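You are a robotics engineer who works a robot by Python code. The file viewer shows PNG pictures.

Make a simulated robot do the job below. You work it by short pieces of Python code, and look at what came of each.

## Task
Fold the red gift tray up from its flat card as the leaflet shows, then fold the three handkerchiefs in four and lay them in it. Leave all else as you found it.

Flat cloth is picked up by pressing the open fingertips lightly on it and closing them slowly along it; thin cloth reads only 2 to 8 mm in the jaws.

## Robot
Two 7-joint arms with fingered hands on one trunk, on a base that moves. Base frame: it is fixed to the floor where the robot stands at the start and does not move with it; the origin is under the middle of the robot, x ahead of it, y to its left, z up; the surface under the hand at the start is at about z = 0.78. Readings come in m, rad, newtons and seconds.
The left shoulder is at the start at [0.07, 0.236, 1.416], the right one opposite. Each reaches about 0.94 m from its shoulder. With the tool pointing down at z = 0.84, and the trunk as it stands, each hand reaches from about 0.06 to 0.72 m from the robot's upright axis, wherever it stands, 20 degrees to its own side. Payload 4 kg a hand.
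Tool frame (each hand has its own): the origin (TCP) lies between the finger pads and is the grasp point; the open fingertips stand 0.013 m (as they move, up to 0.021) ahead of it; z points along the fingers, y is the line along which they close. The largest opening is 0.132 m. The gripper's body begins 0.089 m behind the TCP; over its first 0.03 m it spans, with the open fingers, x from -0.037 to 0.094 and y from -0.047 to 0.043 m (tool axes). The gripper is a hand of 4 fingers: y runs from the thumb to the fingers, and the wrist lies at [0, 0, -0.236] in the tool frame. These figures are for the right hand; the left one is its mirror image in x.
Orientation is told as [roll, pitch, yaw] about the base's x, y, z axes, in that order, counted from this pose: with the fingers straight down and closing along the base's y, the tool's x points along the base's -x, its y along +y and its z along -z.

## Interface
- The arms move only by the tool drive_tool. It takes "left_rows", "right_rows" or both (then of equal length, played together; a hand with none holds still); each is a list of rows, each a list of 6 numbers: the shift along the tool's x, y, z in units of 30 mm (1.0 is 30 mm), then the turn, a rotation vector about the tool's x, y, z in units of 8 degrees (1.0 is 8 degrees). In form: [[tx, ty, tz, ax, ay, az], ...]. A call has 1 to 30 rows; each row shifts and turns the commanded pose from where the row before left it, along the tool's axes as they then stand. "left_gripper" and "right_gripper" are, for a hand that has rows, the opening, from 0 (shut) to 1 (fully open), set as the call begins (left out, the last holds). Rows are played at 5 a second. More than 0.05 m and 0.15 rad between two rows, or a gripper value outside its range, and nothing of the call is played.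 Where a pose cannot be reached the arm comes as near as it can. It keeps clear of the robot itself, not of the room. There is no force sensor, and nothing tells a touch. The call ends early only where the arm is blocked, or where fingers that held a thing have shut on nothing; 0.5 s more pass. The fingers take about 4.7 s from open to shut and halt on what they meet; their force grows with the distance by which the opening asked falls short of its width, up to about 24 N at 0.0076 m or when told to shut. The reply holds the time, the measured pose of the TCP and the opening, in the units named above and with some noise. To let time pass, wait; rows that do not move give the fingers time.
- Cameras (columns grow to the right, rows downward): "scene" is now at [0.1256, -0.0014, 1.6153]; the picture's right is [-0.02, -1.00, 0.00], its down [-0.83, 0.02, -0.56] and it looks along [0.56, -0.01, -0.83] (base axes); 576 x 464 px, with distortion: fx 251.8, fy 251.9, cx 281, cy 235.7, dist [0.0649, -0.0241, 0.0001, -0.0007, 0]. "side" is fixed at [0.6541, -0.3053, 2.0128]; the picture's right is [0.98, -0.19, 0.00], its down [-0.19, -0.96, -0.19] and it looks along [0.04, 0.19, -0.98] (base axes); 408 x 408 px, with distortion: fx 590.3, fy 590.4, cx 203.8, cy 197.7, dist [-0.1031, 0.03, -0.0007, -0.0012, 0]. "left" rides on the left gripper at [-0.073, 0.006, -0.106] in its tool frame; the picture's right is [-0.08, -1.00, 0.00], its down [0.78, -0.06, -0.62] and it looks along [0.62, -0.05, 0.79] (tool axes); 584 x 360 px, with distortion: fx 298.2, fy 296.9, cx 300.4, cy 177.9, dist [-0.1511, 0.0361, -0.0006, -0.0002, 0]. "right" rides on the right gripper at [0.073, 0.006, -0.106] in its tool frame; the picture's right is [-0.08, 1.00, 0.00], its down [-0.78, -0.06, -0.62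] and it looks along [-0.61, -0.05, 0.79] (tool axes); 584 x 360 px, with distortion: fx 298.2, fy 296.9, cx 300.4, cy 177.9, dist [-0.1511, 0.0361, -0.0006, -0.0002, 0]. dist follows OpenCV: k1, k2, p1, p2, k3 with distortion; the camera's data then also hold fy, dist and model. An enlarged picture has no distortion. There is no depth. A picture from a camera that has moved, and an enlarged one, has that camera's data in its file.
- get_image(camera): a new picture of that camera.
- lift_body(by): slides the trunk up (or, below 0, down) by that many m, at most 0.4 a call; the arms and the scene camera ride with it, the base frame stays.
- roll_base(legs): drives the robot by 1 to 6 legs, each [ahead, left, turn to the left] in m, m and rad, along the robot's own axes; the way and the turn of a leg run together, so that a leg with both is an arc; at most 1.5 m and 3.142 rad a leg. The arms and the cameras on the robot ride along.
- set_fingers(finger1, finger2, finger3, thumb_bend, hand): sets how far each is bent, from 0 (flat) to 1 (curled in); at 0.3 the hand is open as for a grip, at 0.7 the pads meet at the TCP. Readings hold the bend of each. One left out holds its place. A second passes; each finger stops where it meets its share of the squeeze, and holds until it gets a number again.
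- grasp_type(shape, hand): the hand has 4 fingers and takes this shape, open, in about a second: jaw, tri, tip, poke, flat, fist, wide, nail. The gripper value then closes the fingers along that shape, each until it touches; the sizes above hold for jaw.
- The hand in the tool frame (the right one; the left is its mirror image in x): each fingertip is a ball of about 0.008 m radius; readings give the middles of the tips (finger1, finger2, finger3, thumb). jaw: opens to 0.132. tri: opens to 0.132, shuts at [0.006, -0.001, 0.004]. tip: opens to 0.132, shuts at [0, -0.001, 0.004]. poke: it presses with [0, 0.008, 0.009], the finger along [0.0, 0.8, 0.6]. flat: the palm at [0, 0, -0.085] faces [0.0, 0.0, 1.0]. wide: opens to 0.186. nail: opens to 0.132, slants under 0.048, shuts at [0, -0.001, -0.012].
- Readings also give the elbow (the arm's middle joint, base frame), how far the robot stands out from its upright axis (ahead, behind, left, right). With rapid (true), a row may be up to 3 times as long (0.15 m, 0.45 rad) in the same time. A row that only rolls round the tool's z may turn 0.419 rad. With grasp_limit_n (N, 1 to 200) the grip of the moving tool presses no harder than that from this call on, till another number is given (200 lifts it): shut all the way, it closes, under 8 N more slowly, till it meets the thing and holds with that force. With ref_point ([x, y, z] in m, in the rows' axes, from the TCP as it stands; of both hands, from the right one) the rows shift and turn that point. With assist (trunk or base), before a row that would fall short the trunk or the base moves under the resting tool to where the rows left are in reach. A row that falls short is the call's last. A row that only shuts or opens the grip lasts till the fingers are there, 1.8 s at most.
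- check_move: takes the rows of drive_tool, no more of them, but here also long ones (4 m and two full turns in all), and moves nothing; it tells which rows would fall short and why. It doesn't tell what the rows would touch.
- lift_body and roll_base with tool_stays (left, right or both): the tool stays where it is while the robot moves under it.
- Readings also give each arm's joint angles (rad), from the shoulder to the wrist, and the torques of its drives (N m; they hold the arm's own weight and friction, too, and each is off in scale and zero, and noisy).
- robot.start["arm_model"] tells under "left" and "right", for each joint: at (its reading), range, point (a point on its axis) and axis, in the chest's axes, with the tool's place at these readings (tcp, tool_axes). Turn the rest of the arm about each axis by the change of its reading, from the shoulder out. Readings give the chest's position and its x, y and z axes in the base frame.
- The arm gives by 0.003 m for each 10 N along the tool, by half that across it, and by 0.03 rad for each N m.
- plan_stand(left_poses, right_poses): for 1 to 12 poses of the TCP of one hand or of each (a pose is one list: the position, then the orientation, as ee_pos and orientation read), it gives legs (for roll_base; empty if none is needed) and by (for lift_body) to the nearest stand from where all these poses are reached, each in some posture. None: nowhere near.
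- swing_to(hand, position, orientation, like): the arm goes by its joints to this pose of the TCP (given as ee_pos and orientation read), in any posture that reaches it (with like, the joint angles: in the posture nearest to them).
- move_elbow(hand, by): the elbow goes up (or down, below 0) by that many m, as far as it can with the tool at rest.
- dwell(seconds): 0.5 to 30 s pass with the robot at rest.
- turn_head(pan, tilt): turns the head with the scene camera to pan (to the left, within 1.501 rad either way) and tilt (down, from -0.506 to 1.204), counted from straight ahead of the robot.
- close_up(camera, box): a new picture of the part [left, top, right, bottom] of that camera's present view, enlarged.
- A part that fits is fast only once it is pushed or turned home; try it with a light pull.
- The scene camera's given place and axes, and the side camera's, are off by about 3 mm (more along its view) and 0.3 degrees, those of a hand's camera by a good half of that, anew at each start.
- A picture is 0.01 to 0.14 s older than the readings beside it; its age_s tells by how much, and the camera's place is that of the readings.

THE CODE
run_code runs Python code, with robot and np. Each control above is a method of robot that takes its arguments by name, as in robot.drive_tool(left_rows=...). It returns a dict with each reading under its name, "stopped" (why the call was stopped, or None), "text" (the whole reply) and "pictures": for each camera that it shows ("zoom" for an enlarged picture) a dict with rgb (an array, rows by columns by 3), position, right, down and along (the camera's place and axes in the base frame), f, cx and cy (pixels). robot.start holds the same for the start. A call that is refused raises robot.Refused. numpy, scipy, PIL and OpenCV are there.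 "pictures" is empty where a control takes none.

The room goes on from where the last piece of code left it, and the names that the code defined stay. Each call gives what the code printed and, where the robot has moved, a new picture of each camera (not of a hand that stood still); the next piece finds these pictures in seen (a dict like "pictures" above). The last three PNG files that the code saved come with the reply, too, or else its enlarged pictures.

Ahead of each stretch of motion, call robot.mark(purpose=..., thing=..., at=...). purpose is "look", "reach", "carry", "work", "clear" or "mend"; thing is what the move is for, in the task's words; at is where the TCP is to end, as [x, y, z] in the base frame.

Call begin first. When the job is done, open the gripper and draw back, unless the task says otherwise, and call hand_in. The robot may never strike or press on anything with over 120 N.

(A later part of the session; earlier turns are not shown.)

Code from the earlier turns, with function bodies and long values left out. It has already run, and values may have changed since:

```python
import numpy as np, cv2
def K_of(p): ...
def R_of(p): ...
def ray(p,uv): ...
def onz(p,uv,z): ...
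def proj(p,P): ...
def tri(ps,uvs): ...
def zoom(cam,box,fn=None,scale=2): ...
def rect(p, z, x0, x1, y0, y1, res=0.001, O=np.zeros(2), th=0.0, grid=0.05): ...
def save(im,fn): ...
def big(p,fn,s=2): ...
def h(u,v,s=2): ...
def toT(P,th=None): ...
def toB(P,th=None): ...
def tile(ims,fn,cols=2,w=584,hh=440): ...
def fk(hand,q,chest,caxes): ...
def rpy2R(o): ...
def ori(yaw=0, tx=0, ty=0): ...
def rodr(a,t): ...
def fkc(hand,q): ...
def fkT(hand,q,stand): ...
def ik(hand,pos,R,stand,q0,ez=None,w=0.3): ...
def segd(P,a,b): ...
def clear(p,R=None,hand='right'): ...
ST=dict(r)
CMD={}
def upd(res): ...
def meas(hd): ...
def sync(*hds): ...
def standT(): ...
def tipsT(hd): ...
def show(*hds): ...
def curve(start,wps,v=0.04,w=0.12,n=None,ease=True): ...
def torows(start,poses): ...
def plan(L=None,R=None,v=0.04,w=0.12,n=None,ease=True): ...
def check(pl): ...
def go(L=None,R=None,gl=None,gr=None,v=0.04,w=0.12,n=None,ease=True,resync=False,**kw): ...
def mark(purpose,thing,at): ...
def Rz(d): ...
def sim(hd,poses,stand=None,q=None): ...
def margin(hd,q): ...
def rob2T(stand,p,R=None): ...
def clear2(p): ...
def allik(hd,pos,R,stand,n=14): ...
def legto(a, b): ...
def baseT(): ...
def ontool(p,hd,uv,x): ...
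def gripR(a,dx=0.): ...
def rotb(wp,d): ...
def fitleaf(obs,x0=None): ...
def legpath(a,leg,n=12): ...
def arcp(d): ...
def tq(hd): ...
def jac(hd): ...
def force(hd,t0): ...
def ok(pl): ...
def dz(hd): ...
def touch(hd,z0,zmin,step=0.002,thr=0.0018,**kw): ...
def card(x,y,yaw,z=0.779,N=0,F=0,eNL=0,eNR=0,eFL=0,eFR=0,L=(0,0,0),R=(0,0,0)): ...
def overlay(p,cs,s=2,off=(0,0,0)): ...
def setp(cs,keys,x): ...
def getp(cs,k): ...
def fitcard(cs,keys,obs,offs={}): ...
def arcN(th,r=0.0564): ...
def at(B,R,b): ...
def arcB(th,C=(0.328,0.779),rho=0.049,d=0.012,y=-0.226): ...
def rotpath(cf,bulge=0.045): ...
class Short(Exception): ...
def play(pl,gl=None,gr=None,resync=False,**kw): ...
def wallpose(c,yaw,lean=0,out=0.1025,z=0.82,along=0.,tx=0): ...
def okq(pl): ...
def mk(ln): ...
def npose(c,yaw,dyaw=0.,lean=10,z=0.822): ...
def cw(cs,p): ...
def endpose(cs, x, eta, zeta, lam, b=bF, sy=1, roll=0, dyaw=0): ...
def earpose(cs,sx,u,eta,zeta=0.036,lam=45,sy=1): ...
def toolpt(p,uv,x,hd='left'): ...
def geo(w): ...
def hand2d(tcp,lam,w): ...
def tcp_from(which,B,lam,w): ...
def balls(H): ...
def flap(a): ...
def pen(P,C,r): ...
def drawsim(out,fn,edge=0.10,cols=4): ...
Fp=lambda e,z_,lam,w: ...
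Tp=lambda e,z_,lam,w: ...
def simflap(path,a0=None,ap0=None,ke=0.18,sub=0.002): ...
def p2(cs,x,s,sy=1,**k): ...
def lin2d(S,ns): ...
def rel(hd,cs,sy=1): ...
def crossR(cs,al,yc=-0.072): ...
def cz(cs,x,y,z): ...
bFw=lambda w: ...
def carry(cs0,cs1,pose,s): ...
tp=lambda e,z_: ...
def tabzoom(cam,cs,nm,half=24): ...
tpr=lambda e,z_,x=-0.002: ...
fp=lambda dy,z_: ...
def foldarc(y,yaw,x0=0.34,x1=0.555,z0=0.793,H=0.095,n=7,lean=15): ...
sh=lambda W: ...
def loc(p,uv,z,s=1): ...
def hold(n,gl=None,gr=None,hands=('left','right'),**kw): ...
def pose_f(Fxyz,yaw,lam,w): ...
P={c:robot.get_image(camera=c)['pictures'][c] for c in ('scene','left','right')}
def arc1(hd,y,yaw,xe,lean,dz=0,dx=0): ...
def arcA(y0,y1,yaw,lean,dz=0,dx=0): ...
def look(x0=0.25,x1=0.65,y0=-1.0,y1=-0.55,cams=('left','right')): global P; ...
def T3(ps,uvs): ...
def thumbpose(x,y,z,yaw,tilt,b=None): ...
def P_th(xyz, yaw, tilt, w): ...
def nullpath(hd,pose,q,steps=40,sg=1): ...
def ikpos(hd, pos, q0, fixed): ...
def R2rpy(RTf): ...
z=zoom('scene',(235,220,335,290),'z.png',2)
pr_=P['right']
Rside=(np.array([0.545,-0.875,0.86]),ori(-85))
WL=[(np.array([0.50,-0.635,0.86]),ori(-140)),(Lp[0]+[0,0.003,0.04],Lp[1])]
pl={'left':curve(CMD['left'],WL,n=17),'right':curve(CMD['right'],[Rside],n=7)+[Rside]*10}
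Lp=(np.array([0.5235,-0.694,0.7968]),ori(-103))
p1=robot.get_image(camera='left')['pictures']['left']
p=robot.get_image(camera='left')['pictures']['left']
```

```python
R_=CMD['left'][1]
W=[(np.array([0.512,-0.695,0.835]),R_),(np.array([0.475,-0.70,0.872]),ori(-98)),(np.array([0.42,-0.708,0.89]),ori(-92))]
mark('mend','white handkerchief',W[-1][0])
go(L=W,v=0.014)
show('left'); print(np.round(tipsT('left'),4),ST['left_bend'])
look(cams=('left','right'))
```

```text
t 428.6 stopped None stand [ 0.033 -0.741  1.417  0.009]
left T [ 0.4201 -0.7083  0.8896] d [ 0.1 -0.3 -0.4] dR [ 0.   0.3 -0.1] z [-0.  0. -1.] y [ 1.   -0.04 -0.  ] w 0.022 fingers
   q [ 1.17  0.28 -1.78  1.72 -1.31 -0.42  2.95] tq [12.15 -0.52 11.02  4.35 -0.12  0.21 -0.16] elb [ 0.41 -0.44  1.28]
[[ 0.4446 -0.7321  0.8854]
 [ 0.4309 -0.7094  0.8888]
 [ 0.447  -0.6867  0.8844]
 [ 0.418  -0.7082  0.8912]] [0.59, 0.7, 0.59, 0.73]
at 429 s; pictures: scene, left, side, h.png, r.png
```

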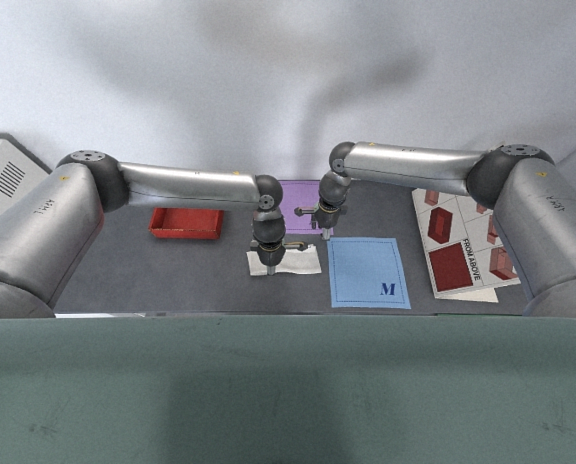

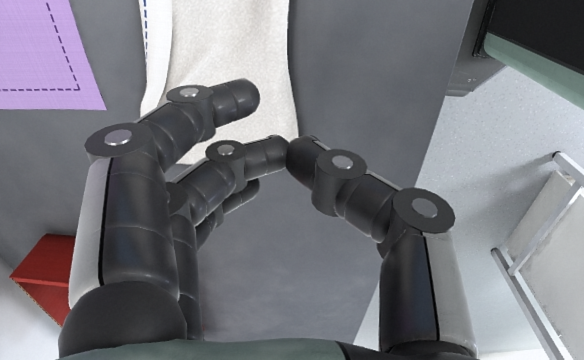

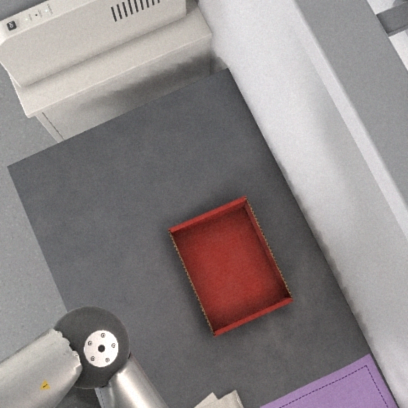

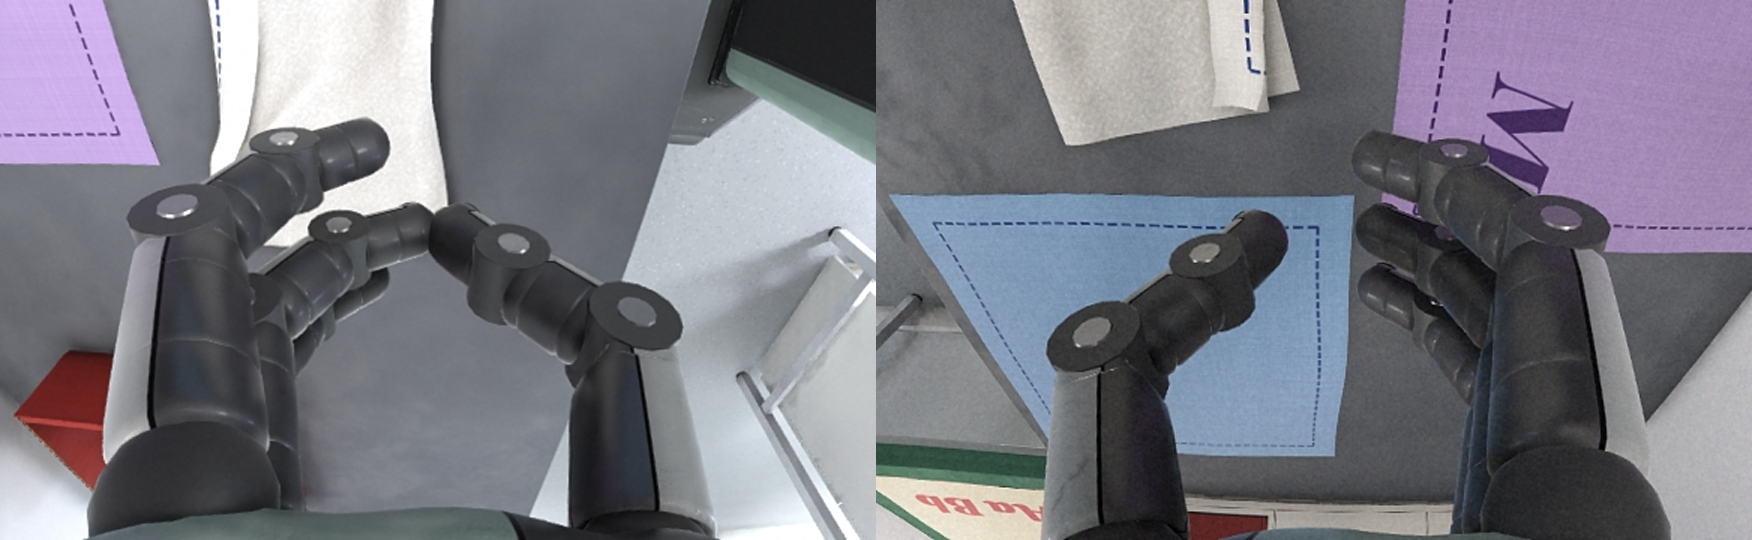

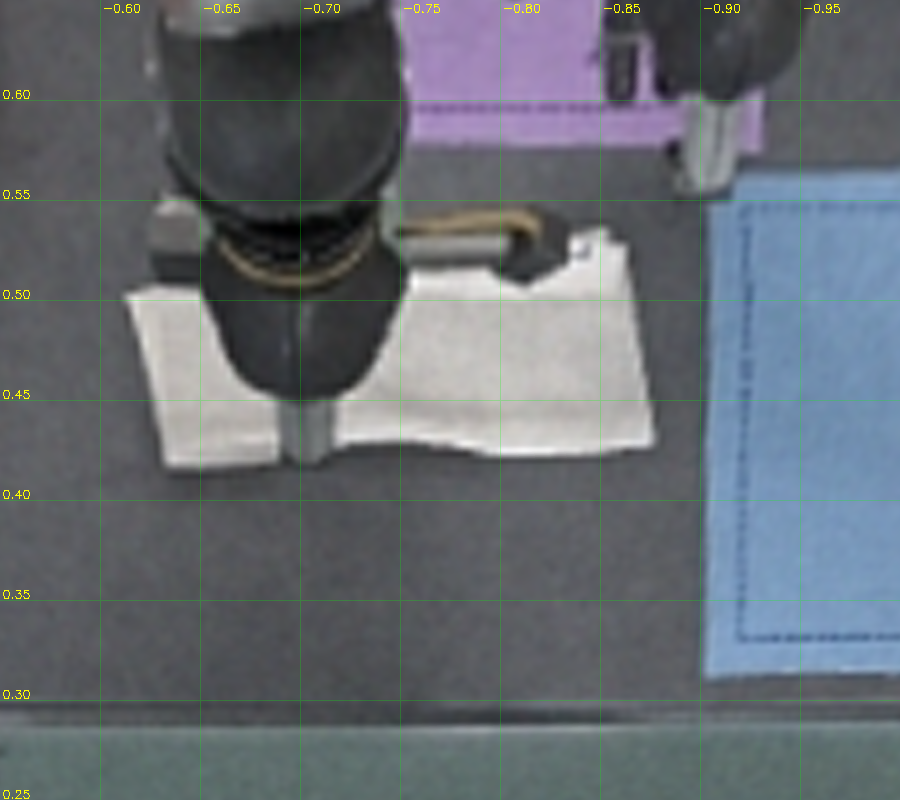

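```python
z=zoom('scene',(235,220,335,290),'z.png',2)
zl=zoom('left',(100,0,340,190),'z1.png',2)
zr=zoom('right',(80,0,300,120),'z2.png',2)
```

```text
at 429 s; pictures: z.png, z1.png, z2.png
```

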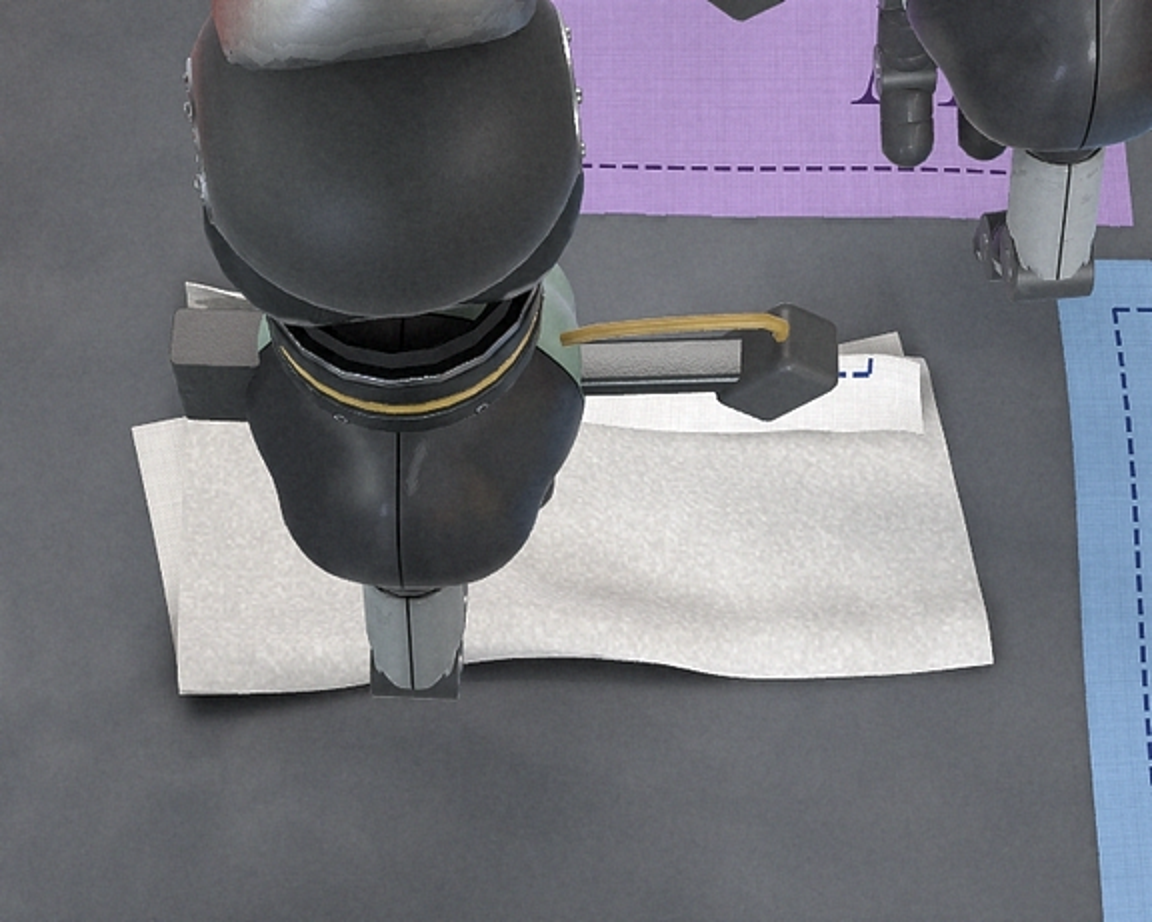

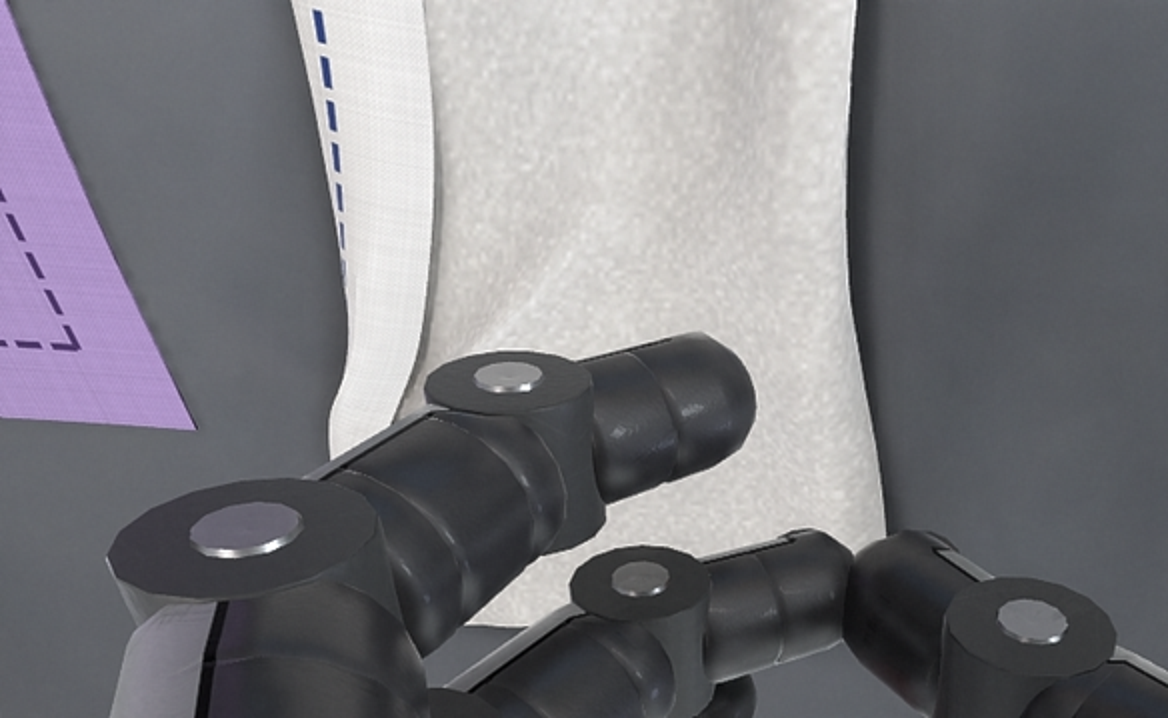

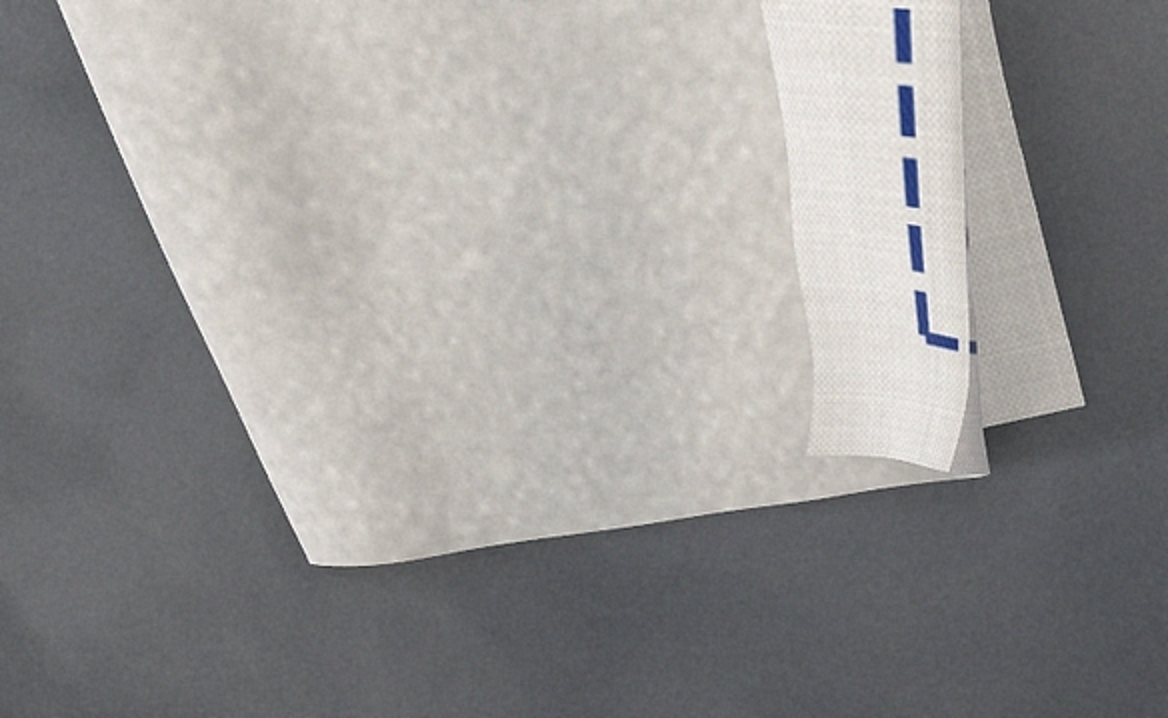

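```python
H=(np.array([0.54,-0.66,0.835]),ori(-112))
mark('mend','white handkerchief',H[0])
go(L=[(np.array([0.50,-0.675,0.875]),ori(-106)),H],v=0.022,gl=0.03/0.132,grasp_limit_n=200)
show('left')
look(cams=('left',)); z=zoom('scene',(235,220,335,290),'z.png',2)
```

```text
t 430.7 stopped None stand [ 0.033 -0.741  1.417  0.009]
left T [ 0.5402 -0.6594  0.8339] d [ 0.2  0.6 -1.1] dR [-0.2 -0.   0.3] z [ 0. -0. -1.] y [ 0.93 -0.37  0.  ] w 0.0302 jaw
   q [ 1.2   0.26 -1.86  1.25 -1.08 -0.23  2.17] tq [14.8  -0.1   9.67  2.66  0.16  0.07 -0.08] elb [ 0.41 -0.44  1.28]
at 431 s; pictures: scene, left, side, h.png, r.png, z.png
```

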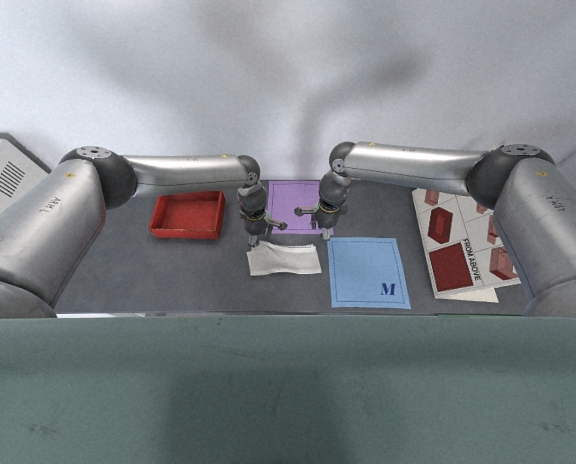

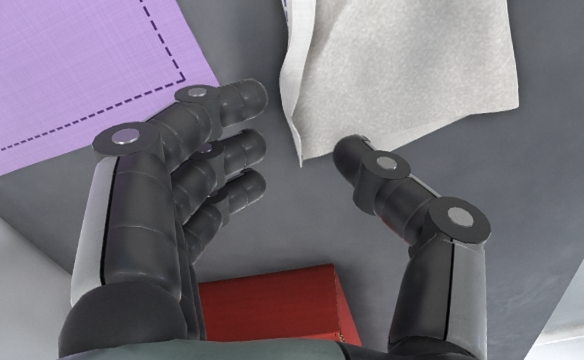

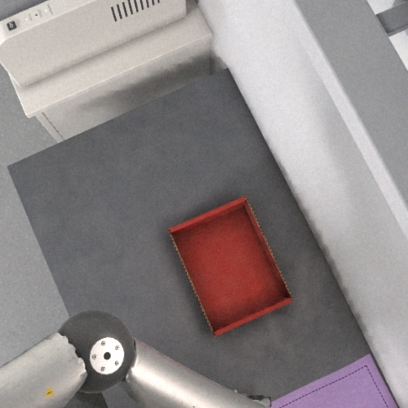

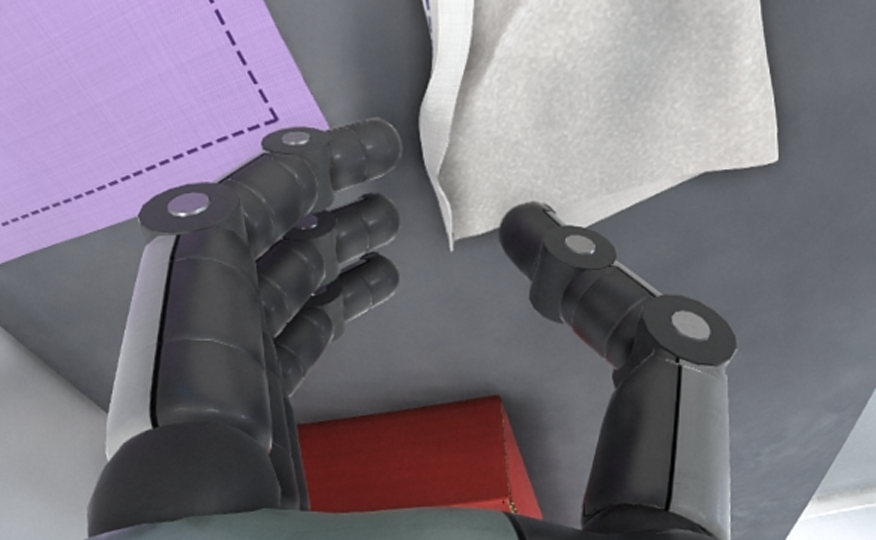

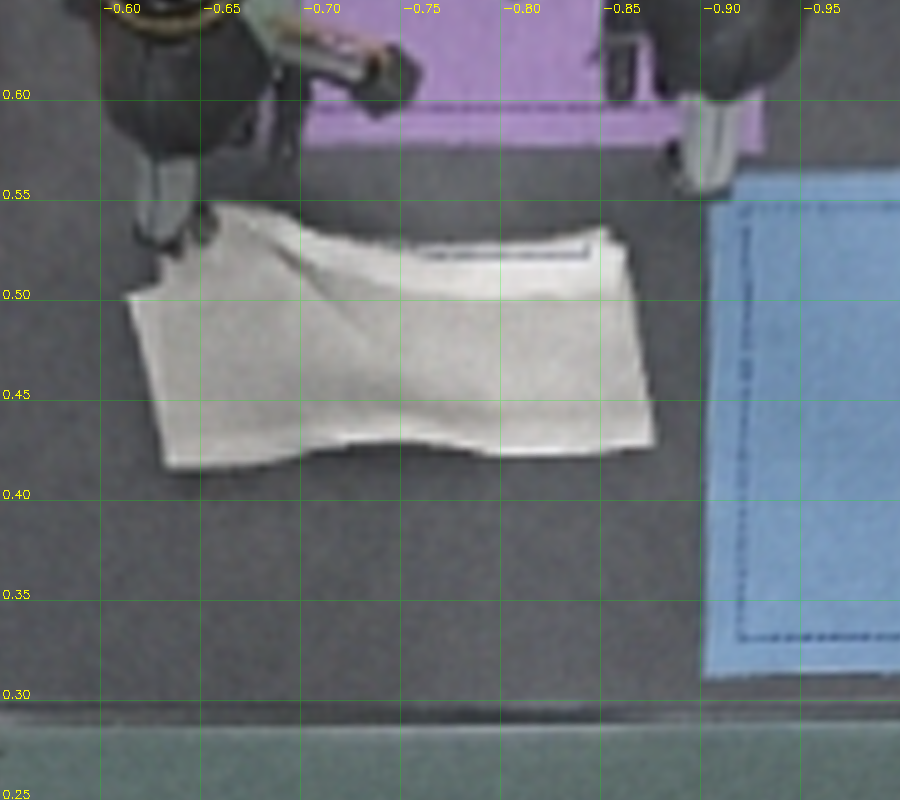

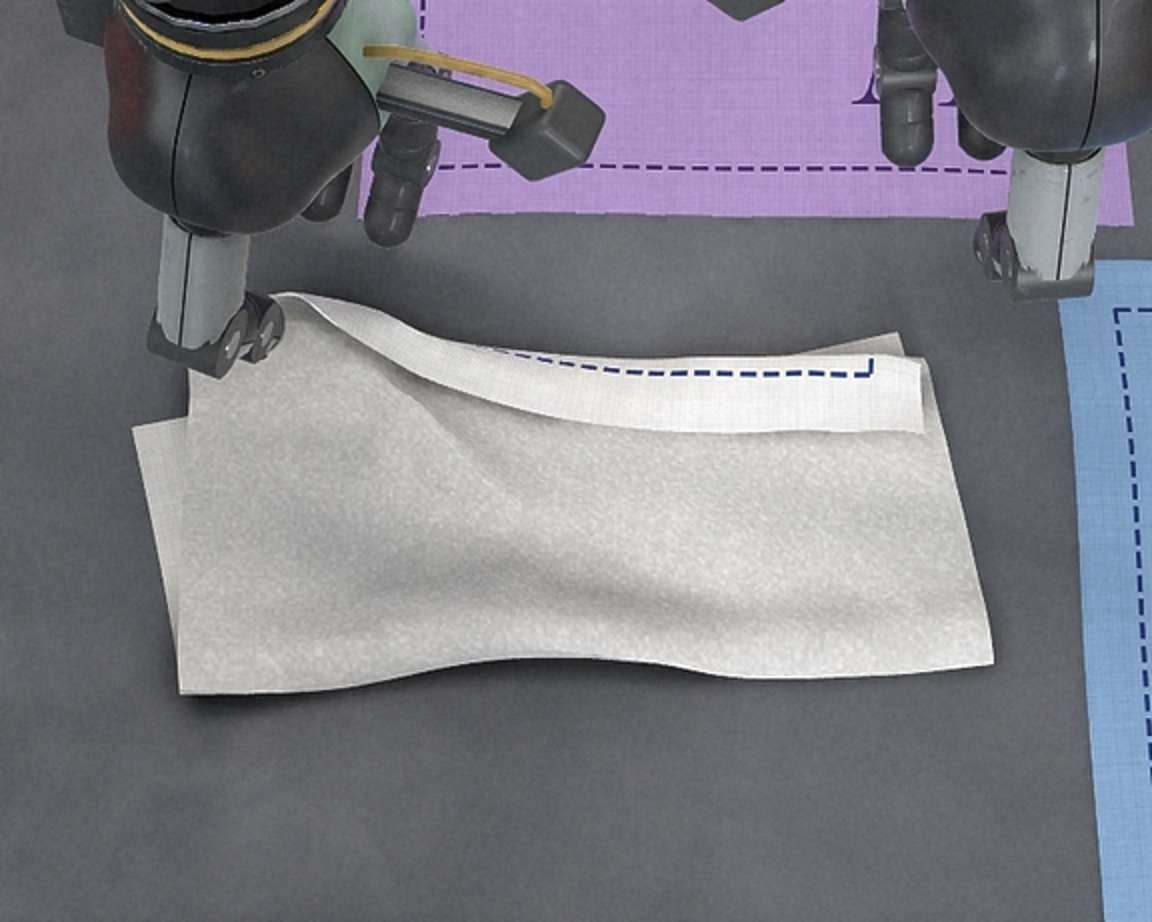

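```python
pl_=P['left']
for nm,uv,zz in (('ridge end',(456,240),0.781),('ridge',(448,170),0.781),('top hem',(495,230),0.781),('bottom hem',(600,221),0.7805),('bottom hem2',(680,183),0.7805),('purple edge',(290,55),0.7805),('fold L',(777,160),0.790)):
    print(nm,loc(pl_,uv,zz,1.5))
print('scene: bottom corner',loc(z,(132,427),0.775,2),'top hem x bottom',loc(z,(187,418),0.776,2),'bottom hem2',loc(z,(165,575),0.775,2),'purple corner',loc(z,(358,217),0.775,2))
```

```text
ridge end [ 0.5494 -0.624   0.781 ]
ridge [ 0.5427 -0.6566  0.781 ]
top hem [ 0.532 -0.624  0.781]
bottom hem [ 0.4877 -0.6151  0.7805]
bottom hem2 [ 0.4528 -0.6241  0.7805]
purple edge [ 0.5814 -0.7153  0.7805]
fold L [ 0.417 -0.63   0.79 ]
scene: bottom corner [ 0.502  -0.6147  0.775 ] top hem x bottom [ 0.5048 -0.6317  0.776 ] bottom hem2 [ 0.4534 -0.6279  0.775 ] purple corner [ 0.5758 -0.6825  0.775 ]
at 431 s; pictures: none, as the robot has not moved
```

```python
Fp=np.array([0.536,-0.631,0.7884]); Tp=np.array([0.494,-0.618])
d=Fp[:2]-Tp; w0=np.linalg.norm(d)-0.016; yaw=np.degrees(np.arctan2(-d[0],d[1])); print(w0,yaw)
G=pose_f(Fp,yaw,1,w0)
mark('mend','white handkerchief',G[0])
go(L=[(G[0]+[0,0,0.015],G[1]),G],v=0.01,gl=w0/0.132)
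show('left'); print(np.round(tipsT('left'),4))
p1=robot.get_image(camera='left')['pictures']['left']; big(p1,'l.png',2)
```

```text
0.027965895873961255 -107.19854122006586
t 432.7 stopped None stand [ 0.033 -0.741  1.416  0.009]
left T [ 0.5153 -0.6237  0.7939] d [-0.1  0.9  0.9] dR [ 0.3  0.3 -0.2] z [ 0.01 -0.   -1.  ] y [ 0.95 -0.3   0.01] w 0.0284 jaw
   q [ 1.13  0.34 -1.9   1.3  -0.99 -0.29  2.2 ] tq [11.95 -1.05  8.82  1.83  0.27  0.32 -0.18] elb [ 0.4  -0.41  1.26]
[[ 0.5293 -0.6524  0.789 ]
 [ 0.537  -0.63    0.7898]
 [ 0.5432 -0.6081  0.789 ]
 [ 0.4931 -0.6171  0.7903]]
at 433 s; pictures: scene, left, side, l.png
```

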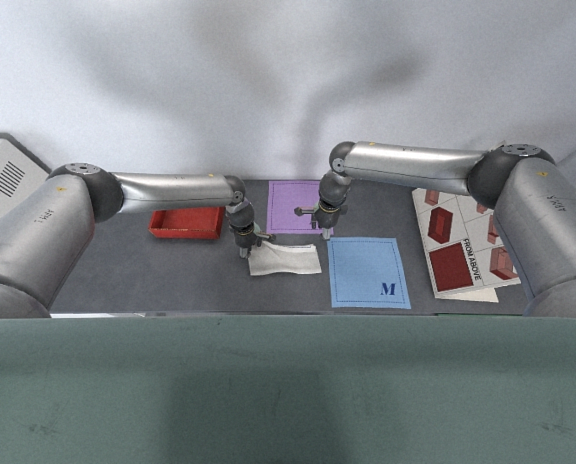

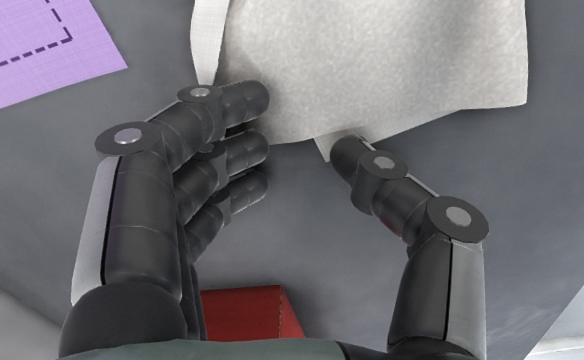

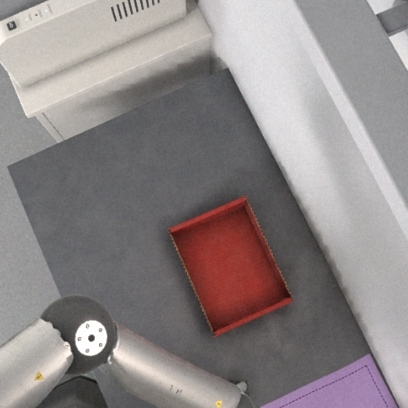

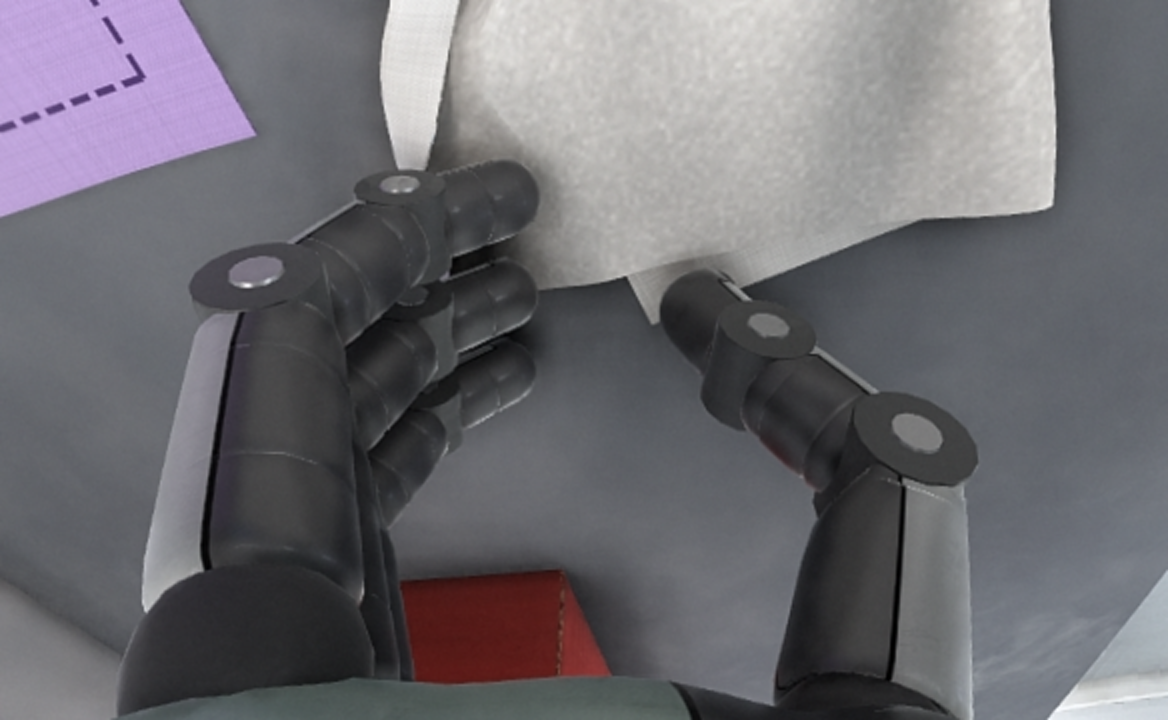

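```python
G2=(G[0]+[0,0,-0.0006],G[1])
play({'left':[G2]*7},gl=0.002/0.132)
show('left'); print(np.round(tipsT('left'),4),ST['left_bend'])
look(cams=('left',)); z=zoom('scene',(235,220,335,290),'z.png',2)
```

```text
t 436.2 stopped None stand [ 0.032 -0.741  1.416  0.009]
left T [ 0.5152 -0.6245  0.7945] d [-0.2  0.1  2.1] dR [ 0.2  0.2 -0.2] z [ 0.01 -0.   -1.  ] y [ 0.95 -0.3   0.01] w 0.0 jaw
   q [ 1.13  0.35 -1.9   1.3  -0.99 -0.29  2.2 ] tq [12.19  0.34  7.42  1.01  0.4  -0.01 -0.14] elb [ 0.4  -0.41  1.26]
[[ 0.4968 -0.6431  0.7955]
 [ 0.5244 -0.6269  0.7893]
 [ 0.51   -0.5986  0.7962]
 [ 0.5143 -0.6242  0.7948]] [0.79, 0.69, 0.79, 0.74]
at 436 s; pictures: scene, left, side, h.png, r.png, z.png
```

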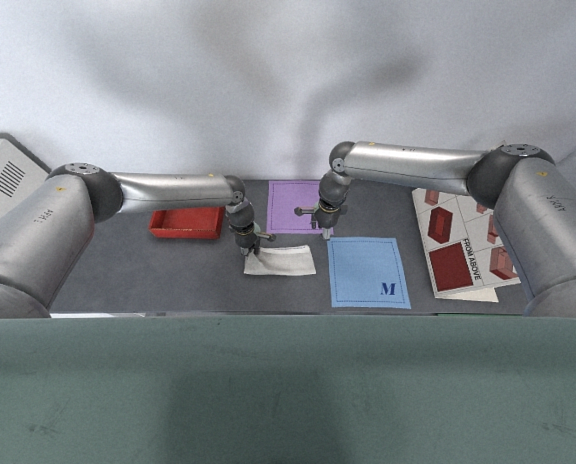

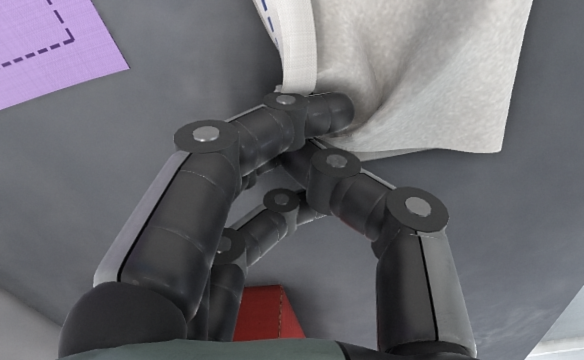

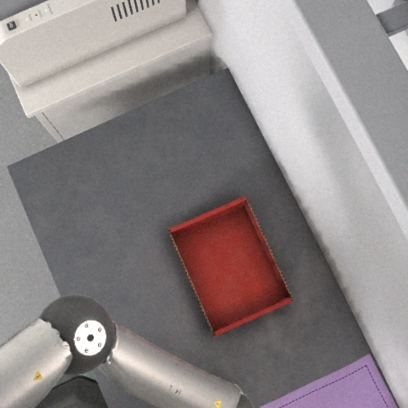

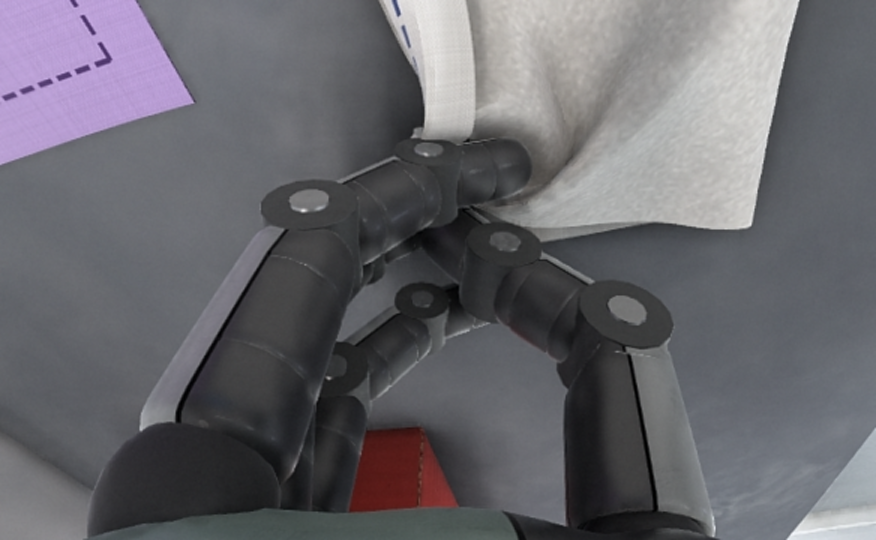

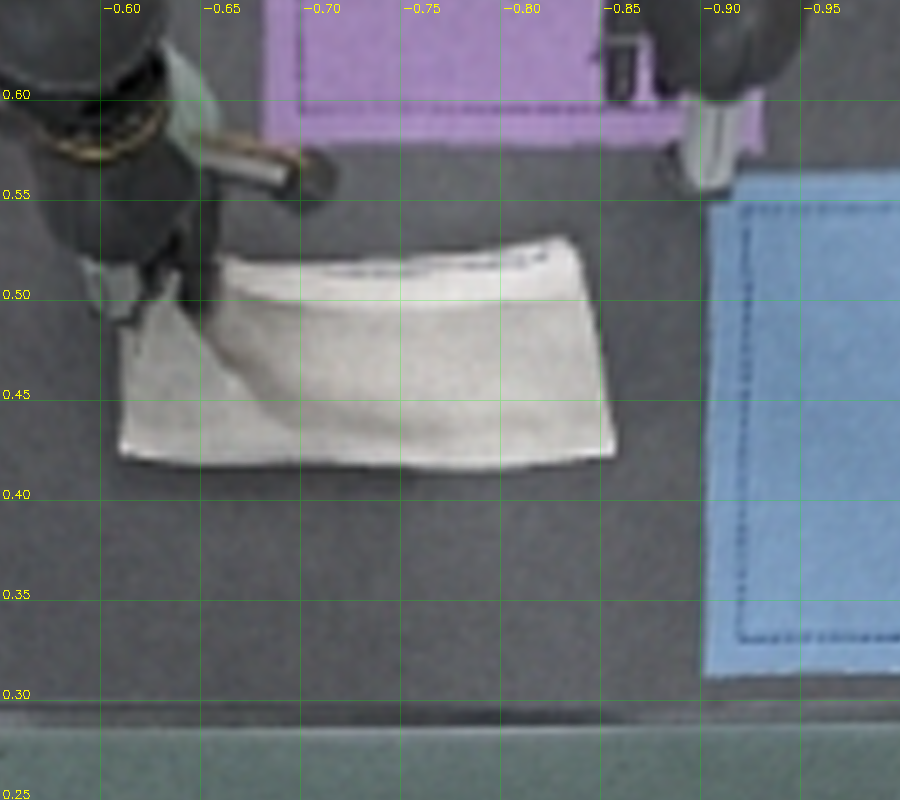

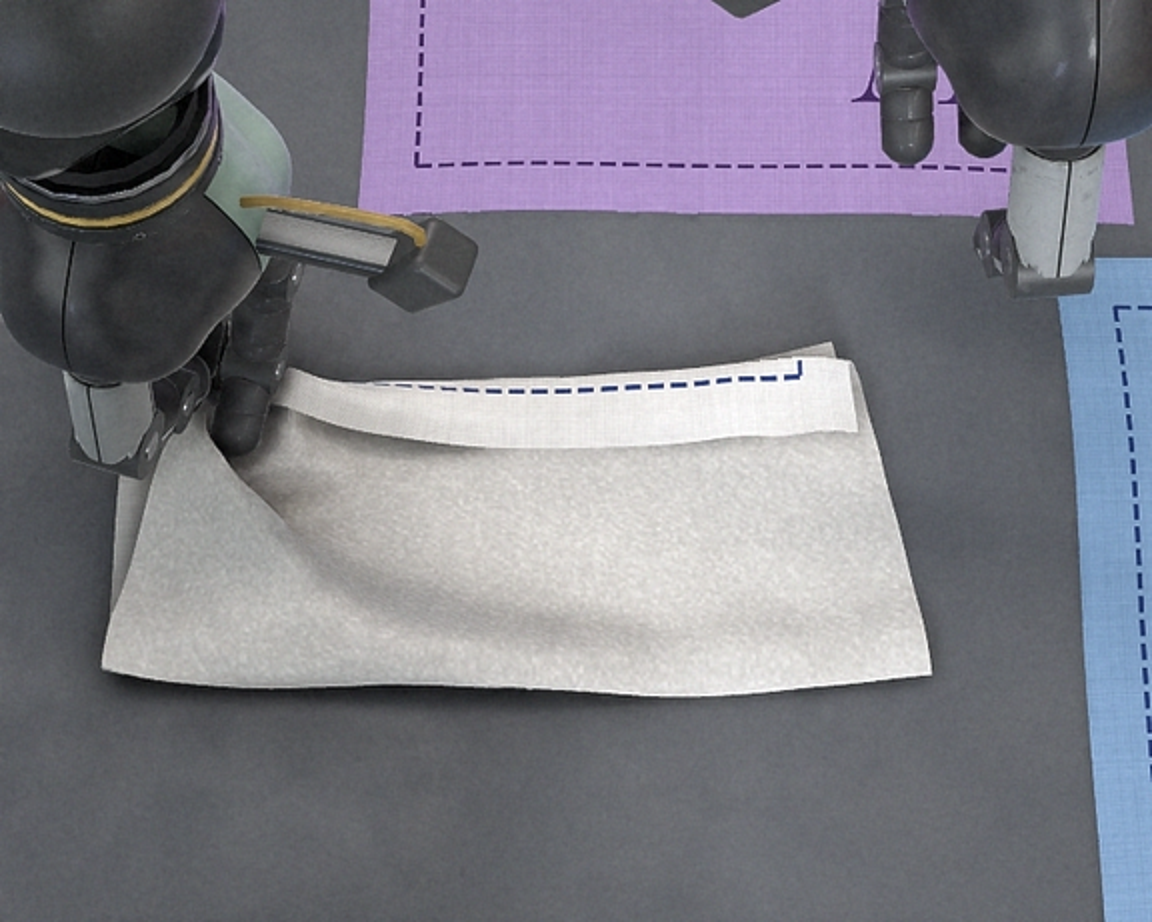

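```python
c=CMD['left']
mark('clear','white handkerchief',[0.47,-0.60,0.89])
go(L=[c[0]+np.array([0,0,0.014])],n=2,ease=False)
p1=robot.get_image(camera='left')['pictures']['left']
c=CMD['left']
a=[(c[0]+[0,0,0.001*i],c[1]) for i in range(1,5)]
play({'left':a+curve(a[-1],[(c[0]+[-0.005,0.005,0.035],ori(-115)),(np.array([0.475,-0.62,0.89]),ori(-165))],v=0.02,w=0.14)},gl=0.07/0.132)
show('left')
look(cams=('left',)); z=zoom('scene',(230,220,330,290),'z.png',2)
```

```text
t 440.0 stopped None stand [ 0.033 -0.741  1.416  0.009]
left T [ 0.474  -0.6189  0.8898] d [-1.   1.1 -0.2] dR [0.1 0.  0. ] z [-0.  0. -1.] y [ 0.26 -0.97 -0.  ] w 0.0696 jaw
   q [ 1.37  0.45 -2.    1.72 -1.08 -0.26  1.51] tq [13.38 -0.45 10.39  1.37  0.    0.16 -0.1 ] elb [ 0.41 -0.38  1.34]
at 440 s; pictures: scene, left, side, h.png, r.png, z.png
```

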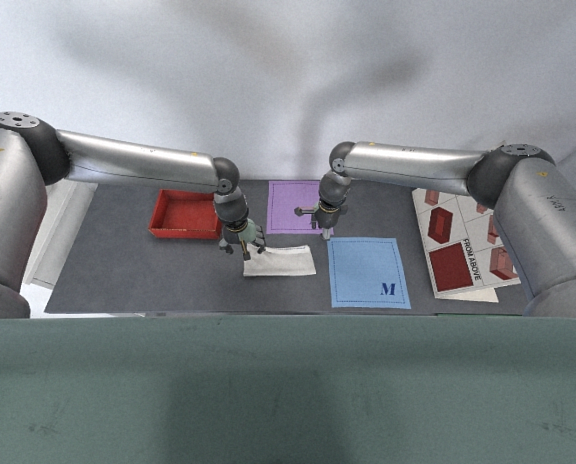

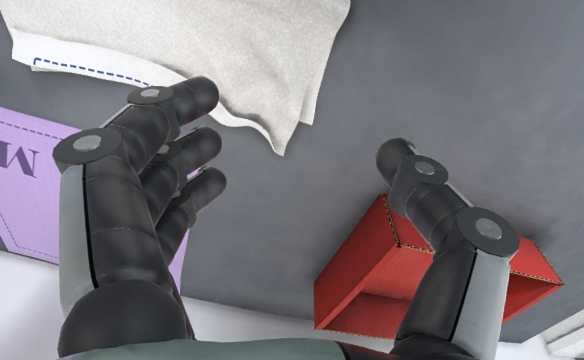

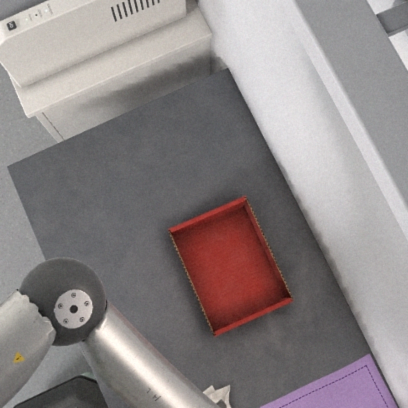

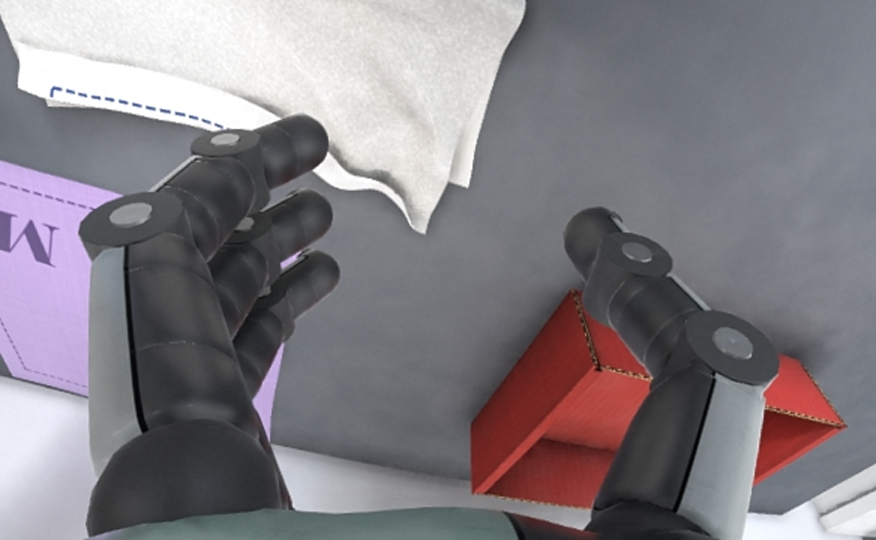

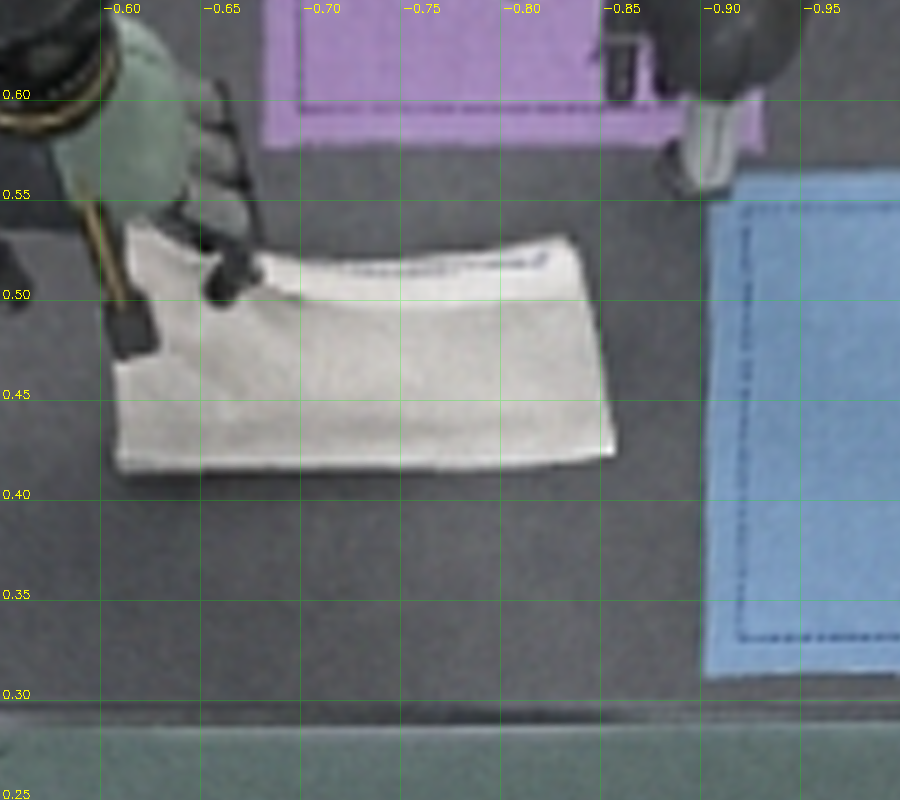

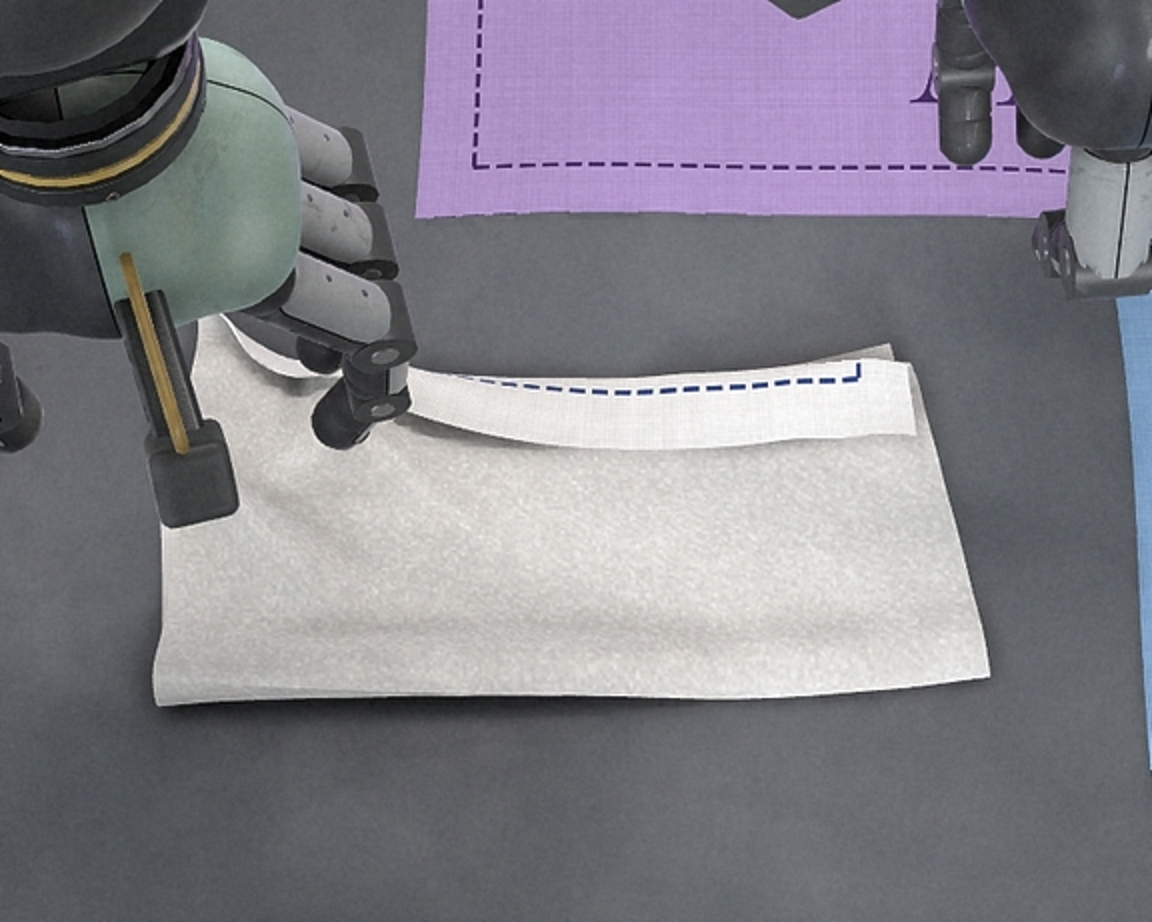

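```python
pl_=P['left']
zl=zoom('left',(190,60,350,170),'z1.png',2)
for nm,uv,zz in (('top corner',(425,233),0.785),('bottom corner',(468,187),0.7805),('bottom far-right',(47,106),0.7805),('cuff corner',(15,42),0.783),('ridge end',(18,88),0.790),('fold L',(526,5),0.79)):
    print(nm,loc(pl_,uv,zz,1.5))
big(p1,'l.png',1.5)
```

```text
top corner [ 0.5432 -0.61    0.785 ]
bottom corner [ 0.5098 -0.5964  0.7805]
bottom far-right [ 0.5334 -0.8258  0.7805]
cuff corner [ 0.5021 -0.8338  0.783 ]
ridge end [ 0.5223 -0.8315  0.79  ]
fold L [ 0.4159 -0.6062  0.79  ]
at 440 s; pictures: z1.png, l.png
```

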